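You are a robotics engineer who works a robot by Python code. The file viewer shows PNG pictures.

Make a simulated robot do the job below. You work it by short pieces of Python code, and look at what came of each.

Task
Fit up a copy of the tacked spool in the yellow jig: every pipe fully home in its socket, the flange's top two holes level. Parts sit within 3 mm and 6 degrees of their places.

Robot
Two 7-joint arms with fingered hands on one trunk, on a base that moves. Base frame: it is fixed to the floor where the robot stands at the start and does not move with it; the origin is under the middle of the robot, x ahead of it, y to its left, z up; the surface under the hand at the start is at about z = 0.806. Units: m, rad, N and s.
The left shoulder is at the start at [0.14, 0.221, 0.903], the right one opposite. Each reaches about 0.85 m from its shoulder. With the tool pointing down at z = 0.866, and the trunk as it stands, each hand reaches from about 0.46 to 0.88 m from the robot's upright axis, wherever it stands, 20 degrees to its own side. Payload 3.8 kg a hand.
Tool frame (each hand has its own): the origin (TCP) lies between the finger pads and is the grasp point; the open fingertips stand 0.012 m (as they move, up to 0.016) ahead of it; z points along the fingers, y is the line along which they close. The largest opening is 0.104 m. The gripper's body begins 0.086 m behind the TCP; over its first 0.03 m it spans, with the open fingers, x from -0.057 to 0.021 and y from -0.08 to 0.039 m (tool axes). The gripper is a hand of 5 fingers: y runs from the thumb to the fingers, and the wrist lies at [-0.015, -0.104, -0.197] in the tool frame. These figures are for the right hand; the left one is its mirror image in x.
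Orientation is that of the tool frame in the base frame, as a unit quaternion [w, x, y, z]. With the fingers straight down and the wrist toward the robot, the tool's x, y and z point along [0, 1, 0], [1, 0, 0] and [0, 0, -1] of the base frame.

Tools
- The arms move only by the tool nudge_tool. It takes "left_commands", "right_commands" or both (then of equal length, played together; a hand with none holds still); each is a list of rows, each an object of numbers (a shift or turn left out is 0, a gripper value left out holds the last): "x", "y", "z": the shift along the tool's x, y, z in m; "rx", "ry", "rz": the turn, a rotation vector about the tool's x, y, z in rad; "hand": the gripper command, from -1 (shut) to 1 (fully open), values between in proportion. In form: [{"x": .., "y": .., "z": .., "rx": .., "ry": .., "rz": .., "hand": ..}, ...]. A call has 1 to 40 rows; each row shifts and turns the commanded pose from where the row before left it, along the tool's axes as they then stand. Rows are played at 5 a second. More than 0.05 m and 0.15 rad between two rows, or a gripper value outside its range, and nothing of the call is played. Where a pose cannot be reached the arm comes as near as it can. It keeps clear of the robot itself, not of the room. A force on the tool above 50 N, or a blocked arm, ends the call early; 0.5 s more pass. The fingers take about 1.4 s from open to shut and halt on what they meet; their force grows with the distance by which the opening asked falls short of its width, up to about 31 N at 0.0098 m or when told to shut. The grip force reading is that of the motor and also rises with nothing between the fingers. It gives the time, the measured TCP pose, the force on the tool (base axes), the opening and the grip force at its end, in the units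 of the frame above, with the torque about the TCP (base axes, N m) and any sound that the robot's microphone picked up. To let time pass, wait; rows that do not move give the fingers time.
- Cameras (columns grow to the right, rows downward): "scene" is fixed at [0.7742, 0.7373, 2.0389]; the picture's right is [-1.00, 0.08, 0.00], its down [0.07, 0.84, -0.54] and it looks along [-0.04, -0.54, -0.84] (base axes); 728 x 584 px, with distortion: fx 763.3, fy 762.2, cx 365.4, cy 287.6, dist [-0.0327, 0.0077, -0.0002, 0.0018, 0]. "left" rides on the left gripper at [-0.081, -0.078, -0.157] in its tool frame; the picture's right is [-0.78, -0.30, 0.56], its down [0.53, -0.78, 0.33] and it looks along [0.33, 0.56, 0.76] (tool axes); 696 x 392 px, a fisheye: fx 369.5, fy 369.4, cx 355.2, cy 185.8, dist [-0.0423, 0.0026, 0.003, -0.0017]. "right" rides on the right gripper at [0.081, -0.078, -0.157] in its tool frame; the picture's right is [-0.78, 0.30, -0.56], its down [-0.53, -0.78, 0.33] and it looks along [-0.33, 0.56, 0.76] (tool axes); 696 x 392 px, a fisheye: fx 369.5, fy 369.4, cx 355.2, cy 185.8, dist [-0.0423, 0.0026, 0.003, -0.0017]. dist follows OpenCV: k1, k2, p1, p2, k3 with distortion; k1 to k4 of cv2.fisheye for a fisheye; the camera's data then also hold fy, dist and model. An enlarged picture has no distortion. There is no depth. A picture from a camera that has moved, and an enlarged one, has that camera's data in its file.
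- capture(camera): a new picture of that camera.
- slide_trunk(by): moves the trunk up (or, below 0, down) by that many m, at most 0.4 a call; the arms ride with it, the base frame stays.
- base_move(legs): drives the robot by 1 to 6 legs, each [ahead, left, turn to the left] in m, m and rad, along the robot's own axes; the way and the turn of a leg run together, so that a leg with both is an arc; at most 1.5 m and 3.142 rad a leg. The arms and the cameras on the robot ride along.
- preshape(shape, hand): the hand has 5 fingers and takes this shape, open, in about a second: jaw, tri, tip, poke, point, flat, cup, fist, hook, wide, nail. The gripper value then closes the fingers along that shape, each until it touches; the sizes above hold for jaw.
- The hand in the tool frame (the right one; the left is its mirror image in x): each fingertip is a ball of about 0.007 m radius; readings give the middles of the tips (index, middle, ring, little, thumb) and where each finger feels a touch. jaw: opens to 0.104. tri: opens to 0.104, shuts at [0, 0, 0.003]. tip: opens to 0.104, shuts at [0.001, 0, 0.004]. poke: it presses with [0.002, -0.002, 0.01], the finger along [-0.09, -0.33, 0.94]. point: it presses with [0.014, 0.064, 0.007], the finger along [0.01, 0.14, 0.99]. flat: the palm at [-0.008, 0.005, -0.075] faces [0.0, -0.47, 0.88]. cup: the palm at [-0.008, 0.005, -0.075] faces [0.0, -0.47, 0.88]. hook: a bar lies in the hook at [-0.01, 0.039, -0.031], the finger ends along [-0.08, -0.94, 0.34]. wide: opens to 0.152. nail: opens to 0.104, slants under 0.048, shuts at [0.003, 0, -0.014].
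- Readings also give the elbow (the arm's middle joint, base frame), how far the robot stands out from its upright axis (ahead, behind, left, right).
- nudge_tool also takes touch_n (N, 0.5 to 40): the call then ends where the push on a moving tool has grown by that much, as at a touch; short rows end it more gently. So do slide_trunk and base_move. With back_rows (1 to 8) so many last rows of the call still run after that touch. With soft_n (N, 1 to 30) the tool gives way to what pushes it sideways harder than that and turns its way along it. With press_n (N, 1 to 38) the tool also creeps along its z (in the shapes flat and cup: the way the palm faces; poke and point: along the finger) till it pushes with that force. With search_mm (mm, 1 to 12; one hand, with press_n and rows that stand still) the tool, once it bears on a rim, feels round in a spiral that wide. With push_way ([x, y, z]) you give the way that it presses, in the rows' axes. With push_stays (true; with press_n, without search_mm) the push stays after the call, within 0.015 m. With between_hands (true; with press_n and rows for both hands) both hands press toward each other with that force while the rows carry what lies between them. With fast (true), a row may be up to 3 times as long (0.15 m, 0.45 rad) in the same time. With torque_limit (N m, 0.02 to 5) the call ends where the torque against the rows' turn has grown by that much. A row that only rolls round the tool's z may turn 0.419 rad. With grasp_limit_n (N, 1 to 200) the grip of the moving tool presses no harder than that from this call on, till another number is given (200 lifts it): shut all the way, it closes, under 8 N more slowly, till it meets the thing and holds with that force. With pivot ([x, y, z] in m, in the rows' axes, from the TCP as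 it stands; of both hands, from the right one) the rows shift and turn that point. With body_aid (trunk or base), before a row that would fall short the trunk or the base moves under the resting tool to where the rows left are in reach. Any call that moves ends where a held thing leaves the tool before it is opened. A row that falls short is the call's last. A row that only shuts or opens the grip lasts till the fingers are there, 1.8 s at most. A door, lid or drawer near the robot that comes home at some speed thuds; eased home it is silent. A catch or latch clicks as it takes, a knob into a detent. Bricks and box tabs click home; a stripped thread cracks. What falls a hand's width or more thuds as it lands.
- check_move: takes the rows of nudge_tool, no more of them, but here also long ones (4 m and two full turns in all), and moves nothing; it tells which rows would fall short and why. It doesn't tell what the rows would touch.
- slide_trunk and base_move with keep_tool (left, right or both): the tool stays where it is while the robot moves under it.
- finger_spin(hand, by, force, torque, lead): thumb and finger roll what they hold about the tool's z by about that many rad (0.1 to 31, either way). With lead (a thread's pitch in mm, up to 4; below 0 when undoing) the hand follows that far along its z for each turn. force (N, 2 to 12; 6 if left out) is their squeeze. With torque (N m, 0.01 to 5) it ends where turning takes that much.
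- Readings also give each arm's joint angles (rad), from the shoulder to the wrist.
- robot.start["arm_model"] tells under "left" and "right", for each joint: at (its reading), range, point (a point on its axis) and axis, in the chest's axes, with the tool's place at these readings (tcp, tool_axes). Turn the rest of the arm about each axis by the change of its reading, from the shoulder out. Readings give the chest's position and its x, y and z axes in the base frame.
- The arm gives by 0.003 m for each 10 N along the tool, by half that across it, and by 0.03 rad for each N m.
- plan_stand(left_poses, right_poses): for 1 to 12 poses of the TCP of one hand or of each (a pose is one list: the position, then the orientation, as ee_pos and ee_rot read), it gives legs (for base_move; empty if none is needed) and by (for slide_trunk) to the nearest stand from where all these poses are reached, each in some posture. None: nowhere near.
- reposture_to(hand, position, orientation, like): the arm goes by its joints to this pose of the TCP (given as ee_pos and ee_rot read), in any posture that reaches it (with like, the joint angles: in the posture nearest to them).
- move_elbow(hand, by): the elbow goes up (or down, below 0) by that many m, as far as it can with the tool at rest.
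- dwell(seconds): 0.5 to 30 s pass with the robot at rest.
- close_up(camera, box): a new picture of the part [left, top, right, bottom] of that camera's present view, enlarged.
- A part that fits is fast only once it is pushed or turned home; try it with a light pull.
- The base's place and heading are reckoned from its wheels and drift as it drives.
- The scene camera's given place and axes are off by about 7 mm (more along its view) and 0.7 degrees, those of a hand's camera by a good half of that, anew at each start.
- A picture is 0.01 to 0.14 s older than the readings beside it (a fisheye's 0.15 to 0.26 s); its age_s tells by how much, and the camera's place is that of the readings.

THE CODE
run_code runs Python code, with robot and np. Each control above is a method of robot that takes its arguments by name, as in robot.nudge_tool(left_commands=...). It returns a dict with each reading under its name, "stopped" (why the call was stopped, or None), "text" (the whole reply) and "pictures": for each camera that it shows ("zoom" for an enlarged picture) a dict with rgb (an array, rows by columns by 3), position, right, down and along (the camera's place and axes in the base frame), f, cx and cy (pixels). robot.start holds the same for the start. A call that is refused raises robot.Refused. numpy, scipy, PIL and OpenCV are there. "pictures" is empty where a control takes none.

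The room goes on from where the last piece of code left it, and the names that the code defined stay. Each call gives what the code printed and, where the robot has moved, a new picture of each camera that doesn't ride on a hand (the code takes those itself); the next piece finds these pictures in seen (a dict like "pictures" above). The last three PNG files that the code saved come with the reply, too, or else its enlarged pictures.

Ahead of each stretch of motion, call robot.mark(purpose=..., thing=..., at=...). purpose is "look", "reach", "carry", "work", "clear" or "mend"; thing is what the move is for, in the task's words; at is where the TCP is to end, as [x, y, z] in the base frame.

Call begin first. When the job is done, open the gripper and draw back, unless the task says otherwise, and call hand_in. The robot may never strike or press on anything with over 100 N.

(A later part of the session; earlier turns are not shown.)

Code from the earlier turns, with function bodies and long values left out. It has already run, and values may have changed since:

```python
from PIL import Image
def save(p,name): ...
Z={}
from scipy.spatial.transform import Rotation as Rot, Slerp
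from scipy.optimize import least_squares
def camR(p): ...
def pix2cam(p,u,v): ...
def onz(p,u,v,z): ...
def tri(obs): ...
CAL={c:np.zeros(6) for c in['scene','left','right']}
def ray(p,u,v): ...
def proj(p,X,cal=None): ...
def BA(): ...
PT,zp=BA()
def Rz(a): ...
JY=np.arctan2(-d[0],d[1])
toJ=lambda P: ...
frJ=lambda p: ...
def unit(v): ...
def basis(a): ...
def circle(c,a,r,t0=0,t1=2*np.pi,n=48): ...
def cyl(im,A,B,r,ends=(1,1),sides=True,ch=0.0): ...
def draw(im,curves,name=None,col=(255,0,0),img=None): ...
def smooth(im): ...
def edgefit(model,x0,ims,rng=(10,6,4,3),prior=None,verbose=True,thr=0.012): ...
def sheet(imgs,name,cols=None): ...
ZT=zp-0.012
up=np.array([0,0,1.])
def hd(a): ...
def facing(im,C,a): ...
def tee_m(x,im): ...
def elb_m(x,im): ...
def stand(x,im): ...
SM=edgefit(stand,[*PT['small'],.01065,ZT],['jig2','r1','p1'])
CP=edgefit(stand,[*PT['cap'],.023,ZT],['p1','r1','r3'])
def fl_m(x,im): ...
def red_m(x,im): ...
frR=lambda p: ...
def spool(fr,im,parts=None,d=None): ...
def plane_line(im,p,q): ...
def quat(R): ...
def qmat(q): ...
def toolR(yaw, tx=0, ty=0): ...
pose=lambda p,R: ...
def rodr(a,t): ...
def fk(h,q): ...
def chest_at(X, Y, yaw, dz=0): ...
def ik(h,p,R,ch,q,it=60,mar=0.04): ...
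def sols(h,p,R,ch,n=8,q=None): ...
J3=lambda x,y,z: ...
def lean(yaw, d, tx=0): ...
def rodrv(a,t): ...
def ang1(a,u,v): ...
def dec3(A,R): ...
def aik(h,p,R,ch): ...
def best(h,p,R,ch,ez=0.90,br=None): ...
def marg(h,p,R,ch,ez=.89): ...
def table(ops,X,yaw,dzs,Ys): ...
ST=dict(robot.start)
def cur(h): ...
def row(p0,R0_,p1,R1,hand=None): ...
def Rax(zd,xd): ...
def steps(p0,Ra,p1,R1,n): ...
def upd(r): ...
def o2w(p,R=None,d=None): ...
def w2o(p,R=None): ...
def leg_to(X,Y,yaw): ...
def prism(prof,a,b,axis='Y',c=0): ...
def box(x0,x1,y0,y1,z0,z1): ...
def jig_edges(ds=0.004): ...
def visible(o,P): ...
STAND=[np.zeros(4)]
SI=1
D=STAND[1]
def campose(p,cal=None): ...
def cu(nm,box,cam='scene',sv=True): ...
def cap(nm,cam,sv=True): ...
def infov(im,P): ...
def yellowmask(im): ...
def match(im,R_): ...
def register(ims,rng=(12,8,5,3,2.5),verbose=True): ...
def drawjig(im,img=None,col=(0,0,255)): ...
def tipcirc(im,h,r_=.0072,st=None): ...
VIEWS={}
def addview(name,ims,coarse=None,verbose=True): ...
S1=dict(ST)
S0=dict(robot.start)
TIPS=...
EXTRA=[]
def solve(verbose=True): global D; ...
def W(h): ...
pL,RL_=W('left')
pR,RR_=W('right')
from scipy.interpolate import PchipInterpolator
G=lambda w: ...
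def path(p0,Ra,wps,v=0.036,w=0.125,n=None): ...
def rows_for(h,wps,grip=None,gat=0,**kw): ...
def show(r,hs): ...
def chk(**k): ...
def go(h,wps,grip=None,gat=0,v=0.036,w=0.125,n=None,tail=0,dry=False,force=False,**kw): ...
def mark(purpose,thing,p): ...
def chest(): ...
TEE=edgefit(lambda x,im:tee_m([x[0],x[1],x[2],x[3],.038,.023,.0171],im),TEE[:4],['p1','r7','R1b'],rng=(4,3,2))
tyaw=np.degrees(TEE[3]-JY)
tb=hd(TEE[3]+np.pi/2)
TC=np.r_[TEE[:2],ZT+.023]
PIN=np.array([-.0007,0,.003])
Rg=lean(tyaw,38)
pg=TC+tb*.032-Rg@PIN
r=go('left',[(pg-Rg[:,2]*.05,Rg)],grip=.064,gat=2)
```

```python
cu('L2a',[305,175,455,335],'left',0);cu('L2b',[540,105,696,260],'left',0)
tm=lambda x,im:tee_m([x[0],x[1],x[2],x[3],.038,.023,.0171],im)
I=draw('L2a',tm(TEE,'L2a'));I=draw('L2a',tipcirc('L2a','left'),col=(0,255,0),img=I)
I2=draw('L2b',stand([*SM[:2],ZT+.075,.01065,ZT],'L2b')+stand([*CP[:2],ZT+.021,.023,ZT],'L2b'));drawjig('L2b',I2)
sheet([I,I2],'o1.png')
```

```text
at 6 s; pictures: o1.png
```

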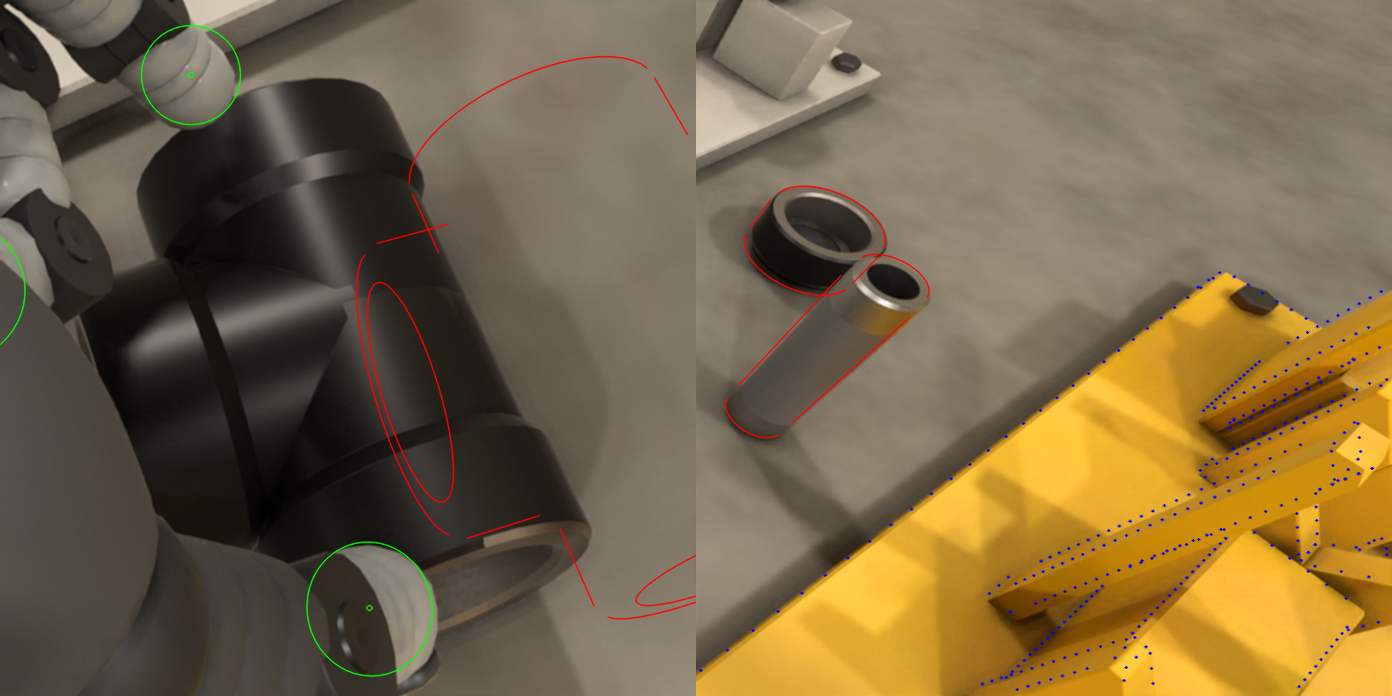

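```python
cu('Sa',[240,245,400,373],'scene',0);cap('R2','right',0);cu('R2a',[60,0,230,150],'right',0)
sheet([draw('Sa',tm(TEE,'Sa')),draw('R2a',tm(TEE,'R2a'))],'o1.png');save(Z['R2'],'o2.png')
print(TEE,r['text'])
```

```text
[ 0.8271 -0.0504  0.8215 -0.0314] t: 5.9
left_ee_pos: [0.8302, 0.0159, 0.8629]
left_ee_rot: [0.227, 0.68, 0.657, -0.235]
left_ft_force: [0.4, 0.2, 0.5]
left_moment: [-0.01, 0.03, -0.01]
left_opening: 0.0641
left_gripper_force: 0.0
left_shape: tip
left_fingertips: [[-0.0007, 0.0392, 0.0044], [0.0084, -0.004, -0.0465], [0.0246, -0.0071, -0.0546], [0.0375, -0.0081, -0.0614], [-0.0003, -0.039, 0.0029]]
left_joint angles: [2.239, 0.853, -1.497, 1.717, 1.354, -0.942, 1.389]
left_elbow: [0.5581, 0.4267, 0.9441]
right_ee_pos: [0.5874, -0.24, 1.1039]
right_ee_rot: [-0.001, 0.782, 0.624, -0.001]
right_ft_force: [-1.1, -1.0, 0.4]
right_moment: [-0.01, -0.01, 0.01]
right_opening: 0.1036
right_gripper_force: 0.0
right_shape: jaw
right_fingertips: [[0.0055, 0.0588, 0.0026], [-0.0106, 0.059, 0.0045], [-0.0273, 0.0589, -0.0003], [-0.0426, 0.0566, -0.0187], [-0.0006, -0.0592, 0.0018]]
right_joint angles: [2.693, 0.796, -1.124, 1.529, -1.595, 2.012, -2.416]
right_elbow: [0.3351, -0.3751, 1.045]
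left joints allow a turn about the tool's z of: [2.269, -1.92]
trunk travel left (down, up): [-0.025, 0.431]
robot x, y, heading: [0.1183, 0.0971, -0.228]
stands out: [0.758, 0.391, 0.491, 0.488]
chest position: [0.2277, 0.0684, 0.921]
chest axes: [[0.863, -0.1965, -0.4654], [0.222, 0.9751, 0.0], [0.4538, -0.1033, 0.8851]]
at 6 s; pictures: o1.png, o2.png
```

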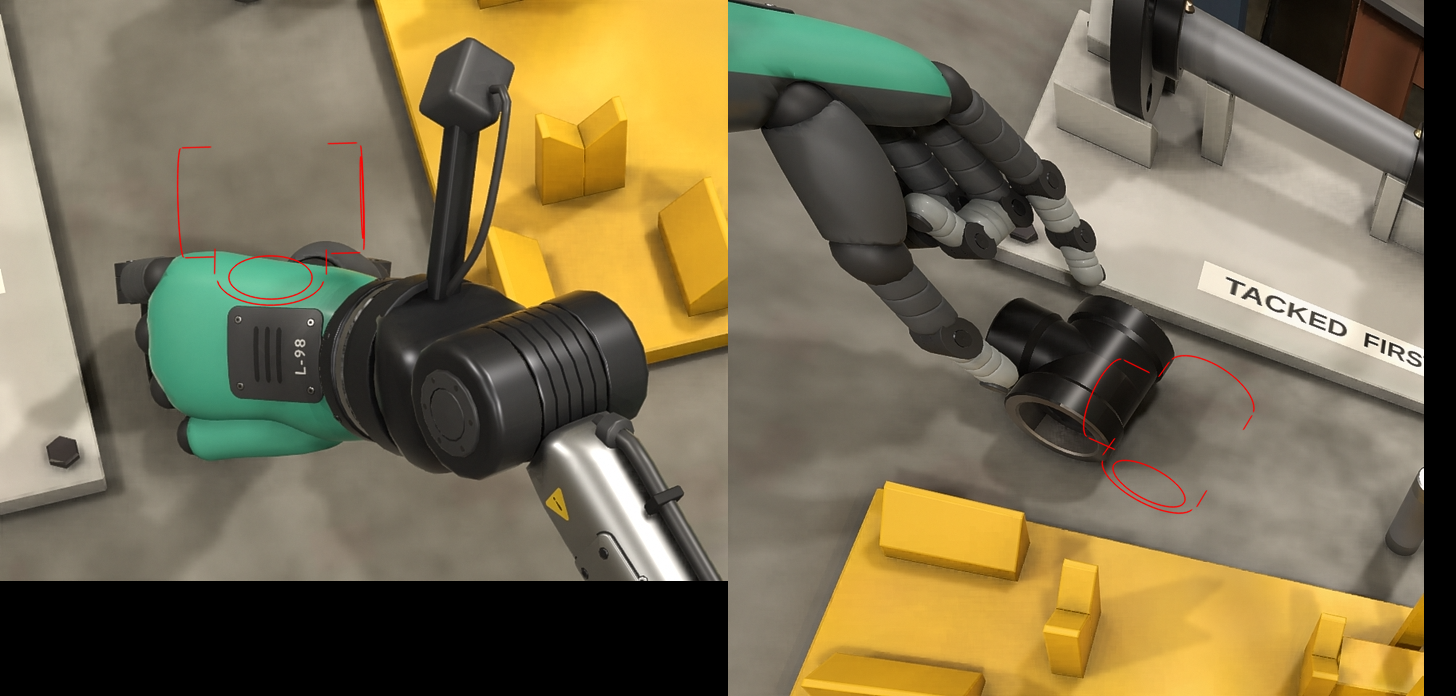

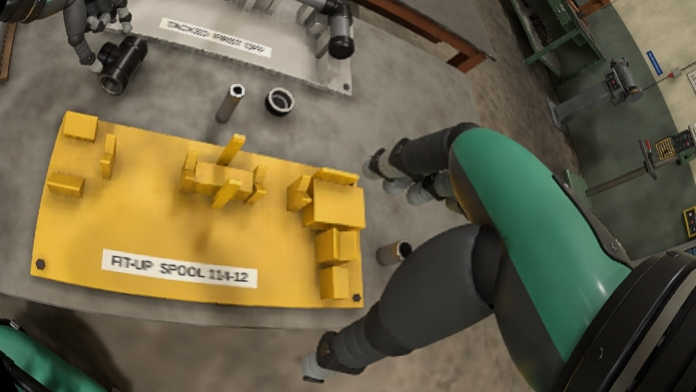

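```python
cu('R2b',[75,20,165,105],'right',0)
Z['R2']['true']=Z['R2a']['true']=Z['R2b']['true']=campose(Z['R2'])
register(['R2','R2a'],rng=(4,3,2));Z['R2b']['true']=Z['R2']['true']
F=onz('R2a',1057-728,424,ZT+.023);F2=onz('L2a',500,578,ZT+.023);print(toJ(F),toJ(F2),toJ(tri([('R2a',329,424),('L2a',500,578)])[0]))
def teefit(x0,ims,rng=(14,10,6,4,3)): return edgefit(tm,x0,ims,rng=rng)
bestfit=[]
for dy in(-8,-4,0,4,8):
    a=TEE[3]+np.radians(dy);x=teefit([*(F+hd(a)*.038),a],['R2b','L2a']);print(toJ(x[:3])*1e3,np.degrees(x[3]-JY));bestfit.append(x)
x=bestfit[2]
sheet([draw('R2b',tm(x,'R2b')),draw('L2a',tm(x,'L2a'))],'o1.png')
cap('S2','scene',0);d=np.abs(Z['S2']['rgb'].astype(int)-Z['s0']['rgb']).max(2);Image.fromarray(np.clip(d*3,0,255).astype(np.uint8)).save('o2.png')
```

```text
['R2', 'R2a'] n 1681 med 0.45 shift mm [-2.7 -0.7  0.5] rot deg [-0.09 -0.32 -0.14]
[0.1135 0.1813 0.011 ] [0.1074 0.1732 0.011 ] [0.1049 0.1783 0.0247]
  edgefit n 258 med 1.62 inl 0.47
[150.2724 168.2667   9.0895] -20.082852005742
  edgefit n 373 med 1.08 inl 0.62
[149.1463 172.8979   8.7363] -11.804014443064425
  edgefit n 373 med 1.15 inl 0.6
[149.1605 172.8898   8.7354] -11.797864492485957
  edgefit n 374 med 1.13 inl 0.62
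[149.2854 172.8812   8.7316] -11.76228121370606
  edgefit n 273 med 1.6 inl 0.48
[151.737  176.4646   8.5951] -4.442770505184419
at 6 s; pictures: o1.png, o2.png
```

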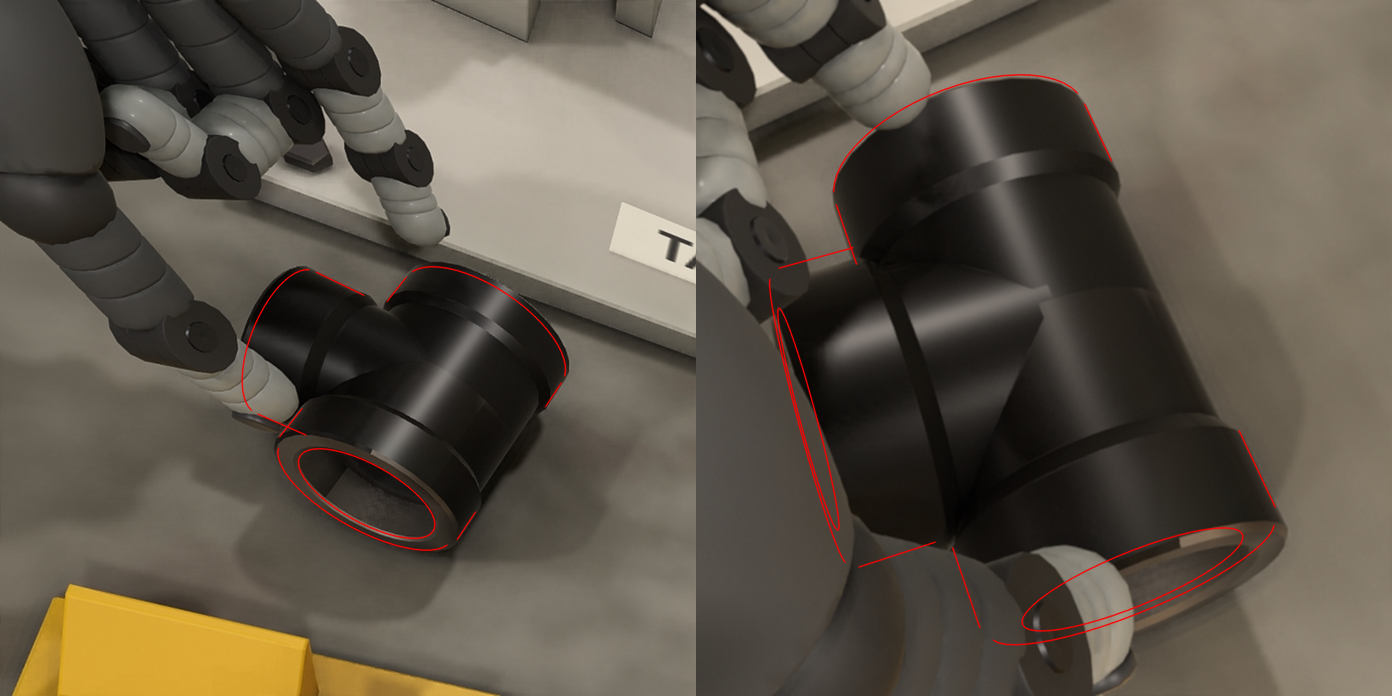

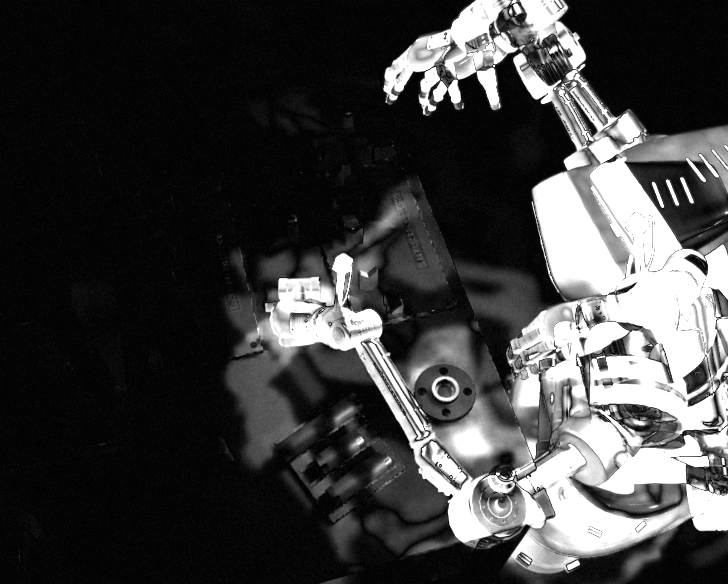

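```python
for k in('R2','R2a','R2b','L2','L2a','L2b'): Z[k].pop('true',None)
cu('L2c',[440,230,696,392],'left',0)
addview('L2',['L2b','L2c'],'L2');addview('R2',['R2a'],'R2');solve()
for k in('L2a',): Z[k].pop('true',None)
def tee_run(x,im):
    c=np.array([x[0],x[1],ZT+.023]);a=hd(x[2]);o=[]
    o+=cyl(im,c+a*.022,c+a*.038,.023,ends=(0,1),ch=.001)
    o+=[circle(c-a*.037,-a,.023,.2,2.4,24),circle(c-a*.022,-a,.023,.2,2.4,24),circle(c+a*.022,-a,.023,.2,2.6,24)]
    o+=cyl(im,c-a*.019,c+a*.019,.0207,ends=(0,0))
    return o
x=edgefit(tee_run,[x[0],x[1],x[3]],['L2a'],rng=(10,6,4,3));print(toJ([x[0],x[1],zp])*1e3,np.degrees(x[2]-JY))
Z['R2b']['true']=Z['R2a']['true']
x2=edgefit(lambda x,im:tm([x[0],x[1],ZT+.023,x[2]],im),x,['R2b'],rng=(10,6,4,3));print(toJ([x2[0],x2[1],zp])*1e3,np.degrees(x2[2]-JY))
sheet([draw('L2a',tee_run(x,'L2a')),draw('R2b',tm([x2[0],x2[1],ZT+.023,x2[2]],'R2b'))],'o1.png')
```

```text
['L2b', 'L2c'] n 1090 med 0.74 shift mm [-0.8  0.6  0.5] rot deg [ 0.   -0.42 -0.04]
['R2a'] n 400 med 0.5 shift mm [-1.3 -1.6 -1.5] rot deg [ 0.26 -0.28  0.18]
chi2 39.1 60 back 0.03
left [-1.8  1.1  2.1  0.8 -2.3  1.4] +- [0.7 0.7 1.  1.8 1.7 1.6]
right [-2.6 -3.1  0.8  1.5  6.2 -0. ] +- [0.8 0.7 1.  2.3 2.1 1.6]
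stand 1 [-0.1 -1.7  0.4 -1.9] +- [0.5 0.6 1.  1.4]
last view noise [ 0.1 -0.6  0.2 -0.8 -0.4 -0.3]
  edgefit n 146 med 0.69 inl 0.69
[147.3762 173.1944   0.    ] -11.632970887725573
  edgefit n 232 med 1.06 inl 0.58
[147.6925 173.0021   0.    ] -11.478946126478919
at 6 s; pictures: o1.png
```

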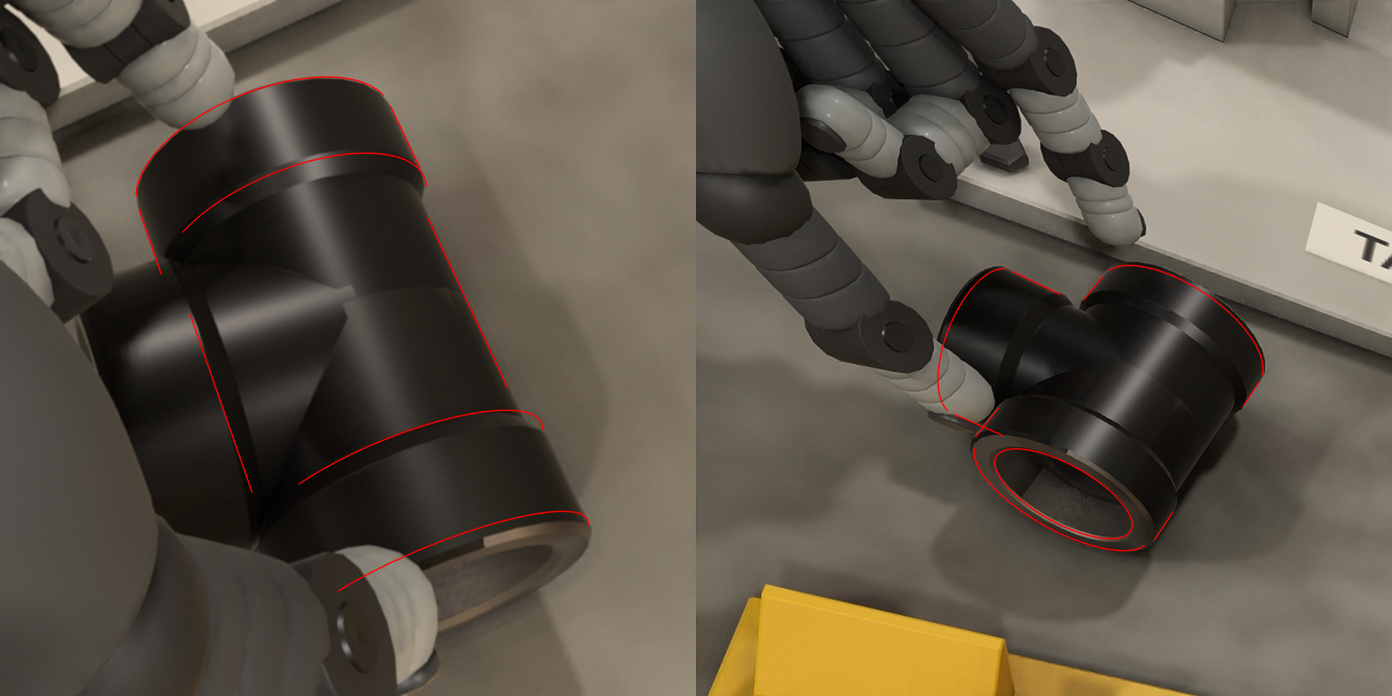

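```python
tyaw=-11.6;tb=hd(JY+np.radians(tyaw+90));TC=J3(147.6,173.1,10.4)
PIN=np.array([-.0005,0,.0036])
Rg=lean(tyaw,38);pg=TC+tb*.0315-Rg@PIN
mark('reach','tee',pg)
r=go('left',[(pg+tb*.006+up*.016,Rg),(pg,Rg)],v=.014)
cap('L3','left',0);cu('L3a',[280,175,450,345],'left',0);cu('R3b',[65,15,155,100],'right',0)
sheet([draw('L3a',tipcirc('L3a','left'),col=(0,255,0)),Z['R3b']['rgb']],'o1.png')
```

```text
t 7.4 stopped None
left J [152.8 206.3  13. ] y [ 0.979 -0.201  0.001] z [-0.124 -0.606 -0.786] F [0.1 1.  1.1] M [0.02 0.03 0.04] open 0.0668 gf 9.7
   q [2.166, 0.902, -1.515, 1.758, 1.267, -0.885, 1.429] elbow [-45. 661. 115.] 
   tips [[0.9, 40.9, 3.7], [8.4, -4.0, -46.5], [24.6, -7.1, -54.6], [37.5, -8.1, -61.4], [-0.2, -40.0, 2.9]]
  > left_touch: [[-0.0037, 0.0415, 0.0091], -, -, -, -]
  > left joints allow a turn about the tool's z of: [2.443, -2.094]
   err [-1.7 -0.2  0.1] rot [-0.21 -0.01 -0.02]
at 7 s; pictures: scene, o1.png
```

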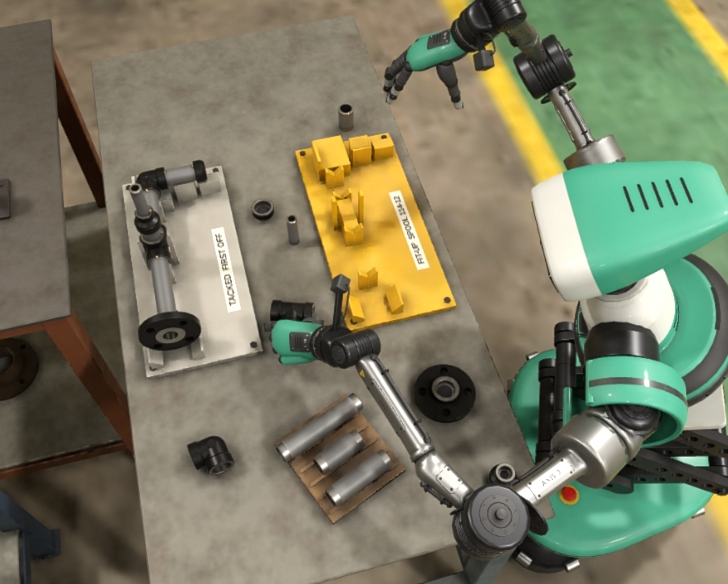

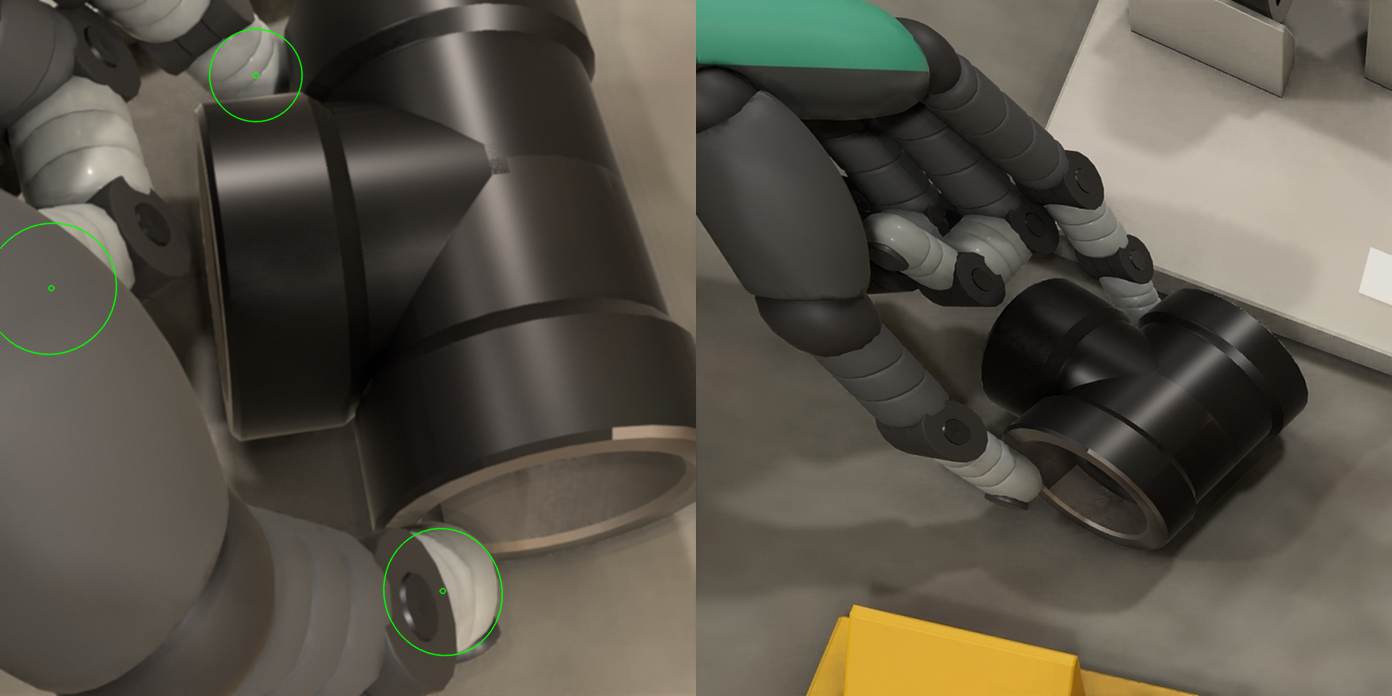

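```python
Z['R3b']['true']=Z['R2a']['true']
x3=edgefit(lambda x,im:tm([x[0],x[1],x[3],x[2]],im),[*x2,ZT+.023],['R3b','L3a'],rng=(30,20,10,6,4,3));print(toJ([x3[0],x3[1],x3[3]])*1e3,np.degrees(x3[2]-JY))
x0=[x2[0],x2[1],ZT+.023,x2[2]];x1=[x3[0],x3[1],x3[3],x3[2]]
sheet([draw(i,tm(x1,i),img=draw(i,tm(x0,i),col=(0,255,255))) for i in['L3a','R3b']],'o1.png')
```

```text
edgefit n 270 med 1.57 inl 0.49
[146.633  175.8361  22.3189] -11.963790646811162
at 7 s; pictures: o1.png
```

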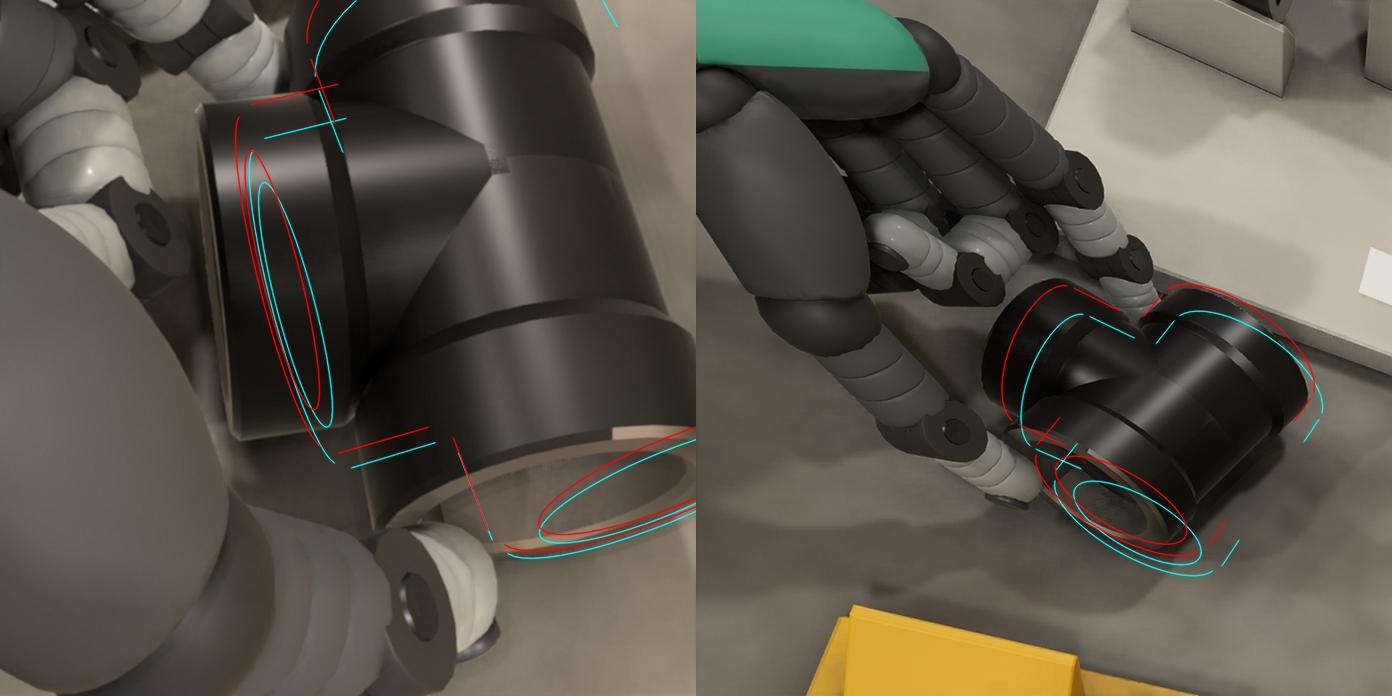

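```python
def teeinit(u,v,im,yaw): 
    F=onz(im,u,v,ZT+.023);return [*(F+hd(yaw)*.038)[:2],yaw]
tf=lambda x,im:tm([x[0],x[1],ZT+.0222,x[2]],im)
x3=edgefit(tf,teeinit(1104-696,486,'R3b',x2[2]),['R3b'],rng=(10,6,4,3));print(toJ([x3[0],x3[1],zp])*1e3,np.degrees(x3[2]-JY))
I1=draw('L3a',tf(x3,'L3a'));I2=draw('R3b',tf(x3,'R3b'))
r=upd(robot.dwell(seconds=1.0));show(r,['left'])
cu('L4a',[280,175,450,345],'left',0);cu('R4b',[65,15,155,100],'right',0);Z['R4b']['true']=Z['R2a']['true']
sheet([I1,I2,draw('L4a',tf(x3,'L4a')),draw('R4b',tf(x3,'R4b'))],'o1.png',2)
```

```text
edgefit n 226 med 1.17 inl 0.58
[156.9653 183.5311   0.    ] -15.696062373081283
t 8.4 stopped None
left J [152.4 206.5  13.2] y [ 0.979 -0.204 -0.001] z [-0.127 -0.606 -0.786] F [0.9 1.1 0.2] M [-0.02  0.02  0.04] open 0.0606 gf 1.2
   q [2.166, 0.902, -1.515, 1.756, 1.271, -0.885, 1.428] elbow [-45. 661. 115.] 
   tips [[-0.4, 36.1, 3.7], [8.7, -4.2, -51.8], [25.0, -5.3, -60.5], [36.4, -6.9, -66.2], [-0.6, -37.6, 2.6]]
  > left_mean force: [-0.59, 0.5, 0.47]
  > left_touch: [[0.0001, 0.0326, 0.0051], -, -, -, [-0.0004, -0.0317, 0.0027]]
  > right_mean force: [-0.04, -0.31, 0.0]
at 8 s; pictures: scene, o1.png
```

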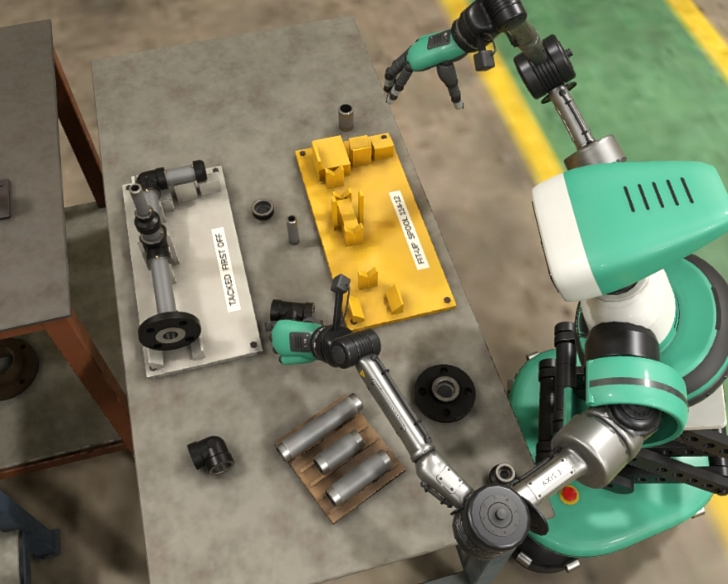

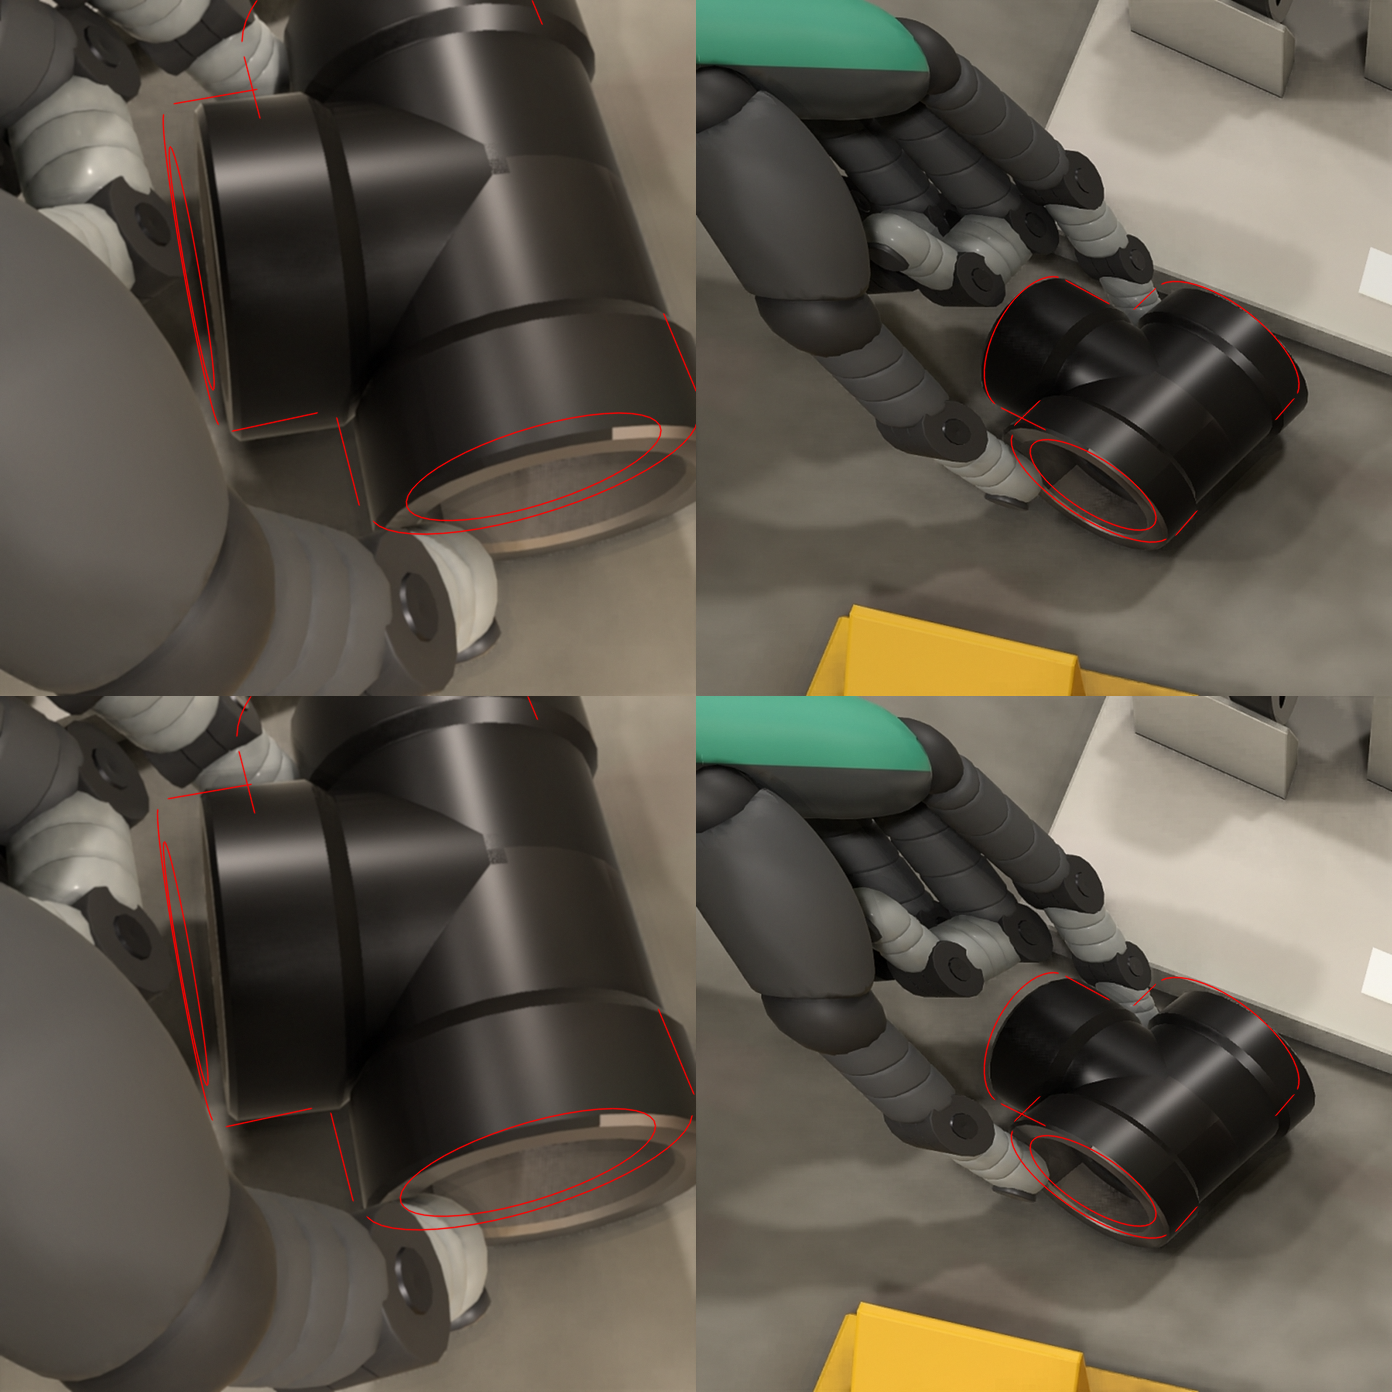

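```python
ap=onz('L4a',497,159,ZT+.0222+.0207);print(toJ(ap)*1e3)
def tee_L(x,im):
    c=np.array([x[0],x[1],x[3]]);a=hd(x[2]);b=hd(x[2]+np.pi/2);o=[]
    o+=[circle(c-a*.038,-a,.022,0,2*np.pi),circle(c-a*.038,-a,.0172),circle(c-a*.022,-a,.023,.5,2.4,24),circle(c+a*.022,-a,.023,.5,2.6,24)]
    o+=cyl(im,c-a*.019,c+a*.019,.0207,ends=(0,0))
    o+=cyl(im,c+b*.022,c+b*.037,.023,ends=(0,0))+[circle(c+b*.022,b,.023,.2,2.6,24),circle(c+b*.037,b,.023,.2,2.6,24)]
    return o
x4=edgefit(tee_L,[ap[0],ap[1],JY+np.radians(-12),ZT+.0222],['L4a'],rng=(14,10,6,4,3),prior=lambda x:(x[3]-ZT-.0222)/.0002);print(toJ([x4[0],x4[1],x4[3]])*1e3,np.degrees(x4[2]-JY))
pL,RL_=W('left');c=np.array([x4[0],x4[1],x4[3]]);Rt_=Rz(x4[2])
for t in ST['left_fingertips'][0],ST['left_fingertips'][4]: print('tip in tee frame',(Rt_.T@(pL+RL_@np.array(t)-c)*1e3).round(1))
sheet([draw('L4a',tee_L(x4,'L4a')),draw('R4b',tm([x4[0],x4[1],x4[3],x4[2]],'R4b'))],'o1.png')
```

```text
[152.1914 181.052   30.9   ]
  edgefit n 149 med 1.3 inl 0.6
[153.1053 178.7505   5.0385] -12.573464252008728
tip in tee frame [29.4 24.8  5.4]
tip in tee frame [-44.3  24.3   6.5]
at 8 s; pictures: o1.png
```

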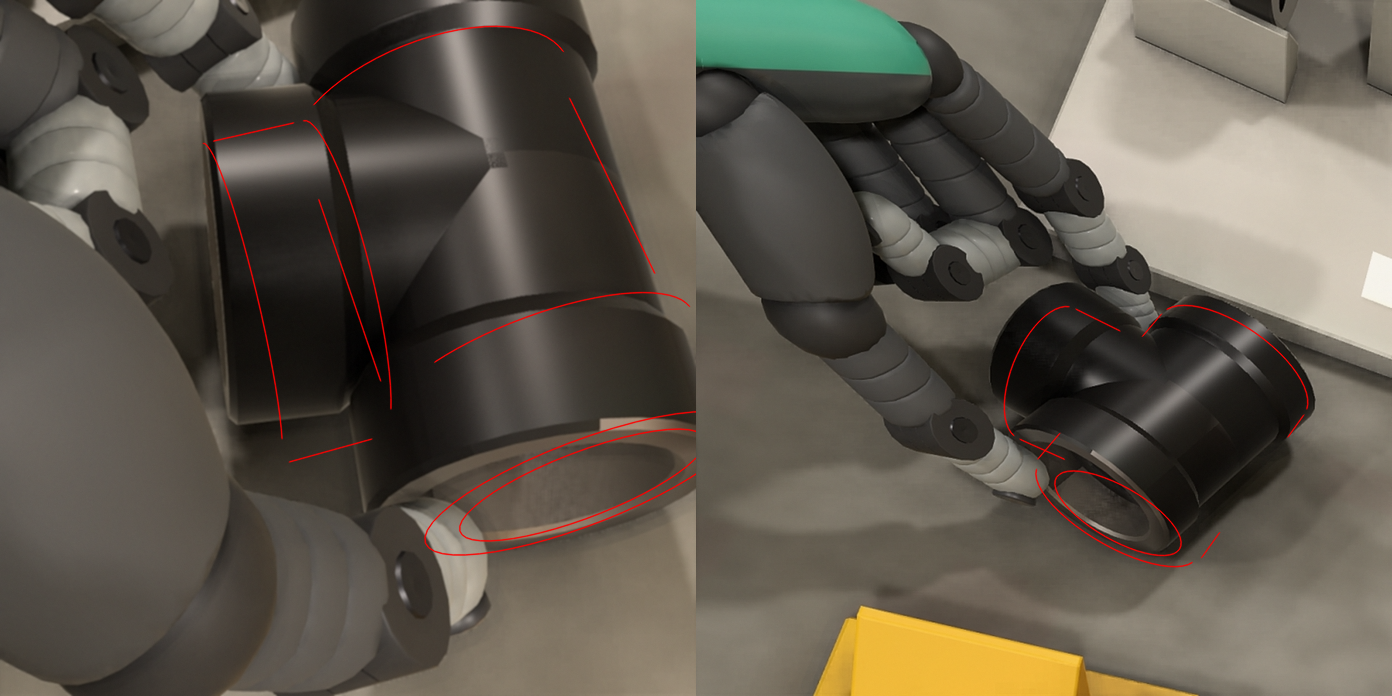

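```python
def dist_curve(im,curve,pts):
    uv=proj(im,curve);A=uv[:-1];B=uv[1:];d=B-A;out=[]
    for p in np.array(pts,float):
        t=np.clip(((p-A)*d).sum(1)/(d*d).sum(1),0,1);e=p-(A+t[:,None]*d);n=np.linalg.norm(e,axis=1);i=n.argmin();out.append(n[i]*np.sign(d[i,0]*e[i,1]-d[i,1]*e[i,0]))
    return out
def tee6(x):
    R=Rot.from_rotvec(x[3:6]).as_matrix()@Rz(JY+np.radians(-12));return x[:3],R
def teecurves(x,im):
    c,R=tee6(x);a,b=R[:,0],R[:,1];cc=lambda C,n,r_:circle(C,n,r_,n=90)
    sb=cyl(im,c+b*.015,c+b*.045,.023,ends=(0,0))
    return dict(fo=cc(c-a*.038,a,.022),fi=cc(c-a*.038,a,.0172),nb=cc(c-a*.022,a,.023),fb=cc(c+a*.022,a,.023),ff=cc(c+a*.037,a,.023),bb=cc(c+b*.022,b,.023),bf=cc(c+b*.037,b,.023),s0=sb[0],s1=sb[1])
PL=dict(fo=[(600,430),(520,449),(450,480),(640,427),(600,528),(530,543),(680,490)],fi=[(500,482),(560,456),(620,447),(673,462),(620,503),(540,529)],nb=[(450,335),(550,311),(620,306)],fb=[(480,8),(560,18)],bb=[(320,120),(335,230),(345,350)],bf=[(205,130),(215,250),(226,380)],s0=[(260,90)],s1=[(290,416)])
PR=dict(fi=[(365,446),(420,475),(460,525)],ff=[(570,320),(610,370)],bf=[(296,375),(320,312)])
def res(x):
    r=[]
    for im,P in(('L4a',PL),('R4b',PR)):
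        C=teecurves(x,im)
        for k in P:
            if k[0]=='s': r+=[min([dist_curve(im,C[s],P[k])[0] for s in('s0','s1')],key=abs)]
            else: r+=dist_curve(im,C[k],P[k])
    return np.array(r)
s=least_squares(res,np.r_[J3(155,181,12),0,0,0],x_scale=1e-3,loss='soft_l1',f_scale=2);c,Rt_=tee6(s.x);print(toJ(c)*1e3,np.degrees(s.x[3:]@Rz(JY+np.radians(-12))),s.fun.round(1))
for t in ST['left_fingertips'][0],ST['left_fingertips'][4]: print('tip in tee frame',(Rt_.T@(pL+RL_@np.array(t)-c)*1e3).round(1))
sheet([draw(i,list(teecurves(s.x,i).values())) for i in('L4a','R4b')],'o1.png')
```

```text
[152.2705 181.1816  12.223 ] [-1.5765 -2.2113 -8.4161] [-7.2 -1.2  9.1 -8.  -6.4 -5.6  0.3 14.3  1.7 -2.1  0.4  2.3 -1.5  7.5  5.4  2.1 -0.2 -1.9  0.8 -3.9 -6.1  0.1 -0.4  4.4  0.4  6.8 -4.5 -7.8 -8.6 -8.5 -5.6
  3.8  1.2]
tip in tee frame [27.3 26.6 -2.2]
tip in tee frame [-45.5  16.    1.6]
at 8 s; pictures: o1.png
```

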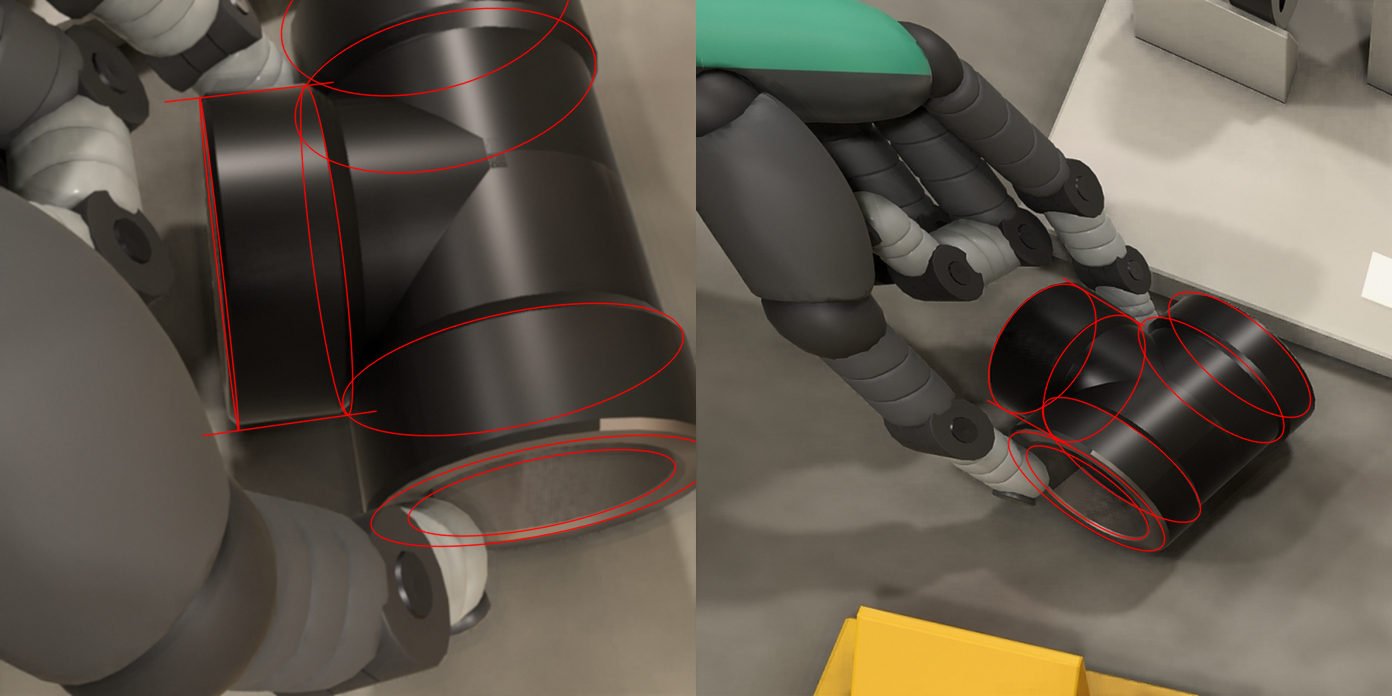

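```python
def teecurves(x,im):
    c,R=tee6(x);a,b=R[:,0],R[:,1];cc=lambda C,n,r_:circle(C,n,r_,n=90)
    L,Lb,rb,lb,ro,ri=x[6:12]
    sb=cyl(im,c+b*.015,c+b*.045,rb,ends=(0,0))
    return dict(fo=cc(c-a*L,a,ro),fi=cc(c-a*L,a,ri),nb=cc(c-a*(L-lb),a,rb),fb=cc(c+a*(L-lb),a,rb),ff=cc(c+a*(L-.001),a,rb),bb=cc(c+b*(Lb-lb),b,rb),bf=cc(c+b*(Lb-.001),b,rb),s0=sb[0],s1=sb[1])
d0=np.array([.038,.038,.023,.016,.022,.0172])
def res(x):
    C=teecurves(x,'L4a');r=[]
    for k in PL:
        if k[0]=='s': r+=[min([dist_curve('L4a',C[s],PL[k])[0] for s in('s0','s1')],key=abs)]
        else: r+=dist_curve('L4a',C[k],PL[k])
    c,R=tee6(x);r+=list(proj('L4a',c+R[:,2]*.0207)-[497,160])
    return np.r_[r,(x[6:]-d0)/[.0003,.0003,.0002,.001,.0005,.0005]]
s=least_squares(res,np.r_[J3(155,181,12),0,0,0,d0],x_scale=1e-3,loss='soft_l1',f_scale=2);c,Rt_=tee6(s.x);print(toJ(c)*1e3,np.degrees(s.x[3:6]@Rz(JY+np.radians(-12))),s.x[6:]*1e3,s.fun.round(1))
for t in ST['left_fingertips'][0],ST['left_fingertips'][4]: print('tip in tee frame',(Rt_.T@(pL+RL_@np.array(t)-c)*1e3).round(1))
sheet([draw(i,list(teecurves(s.x,i).values())) for i in('L4a','R4b')],'o1.png')
print({k:v for k,v in Z['L4a'].items() if k!='rgb'})
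I=Z['L4a']['rgb'].astype(float);Image.fromarray((255*(I/255)**0.55).astype(np.uint8)).resize((1392,1392),Image.BICUBIC).save('o2.png')
```

```text
[152.5028 181.0893  11.8279] [-0.3123 -1.7392 -7.5435] [38.3418 38.4779 22.6956 15.4889 22.9837 16.5621] [-3.2  0.8  9.4 -2.8 -3.3 -1.7  3.3 11.2  0.3 -2.3 -0.1  2.1 -0.7  0.8  0.8 -1.1  3.7 -1.   5.9 -0.5 -2.4  1.3 -5.8 -0.8  2.9  5.4  0.9 -5.   1.1  1.6 -1.5
 -0.5  2.  -1.3]
tip in tee frame [27.5 26.2 -2.1]
tip in tee frame [-45.6  16.7   1.2]
{'position': array([0.7581, 0.0614, 0.9976]), 'right': array([-0.3049, -0.9515,  0.0393]), 'down': array([-0.7737,  0.2235, -0.5927]), 'along': array([ 0.5553, -0.2111, -0.8044]), 'f': 1372.6, 'cx': 305.9, 'cy': 41.0, 'age_s': 0.184, 'cam': 'left', 'st': 1}
at 8 s; pictures: o1.png, o2.png
```

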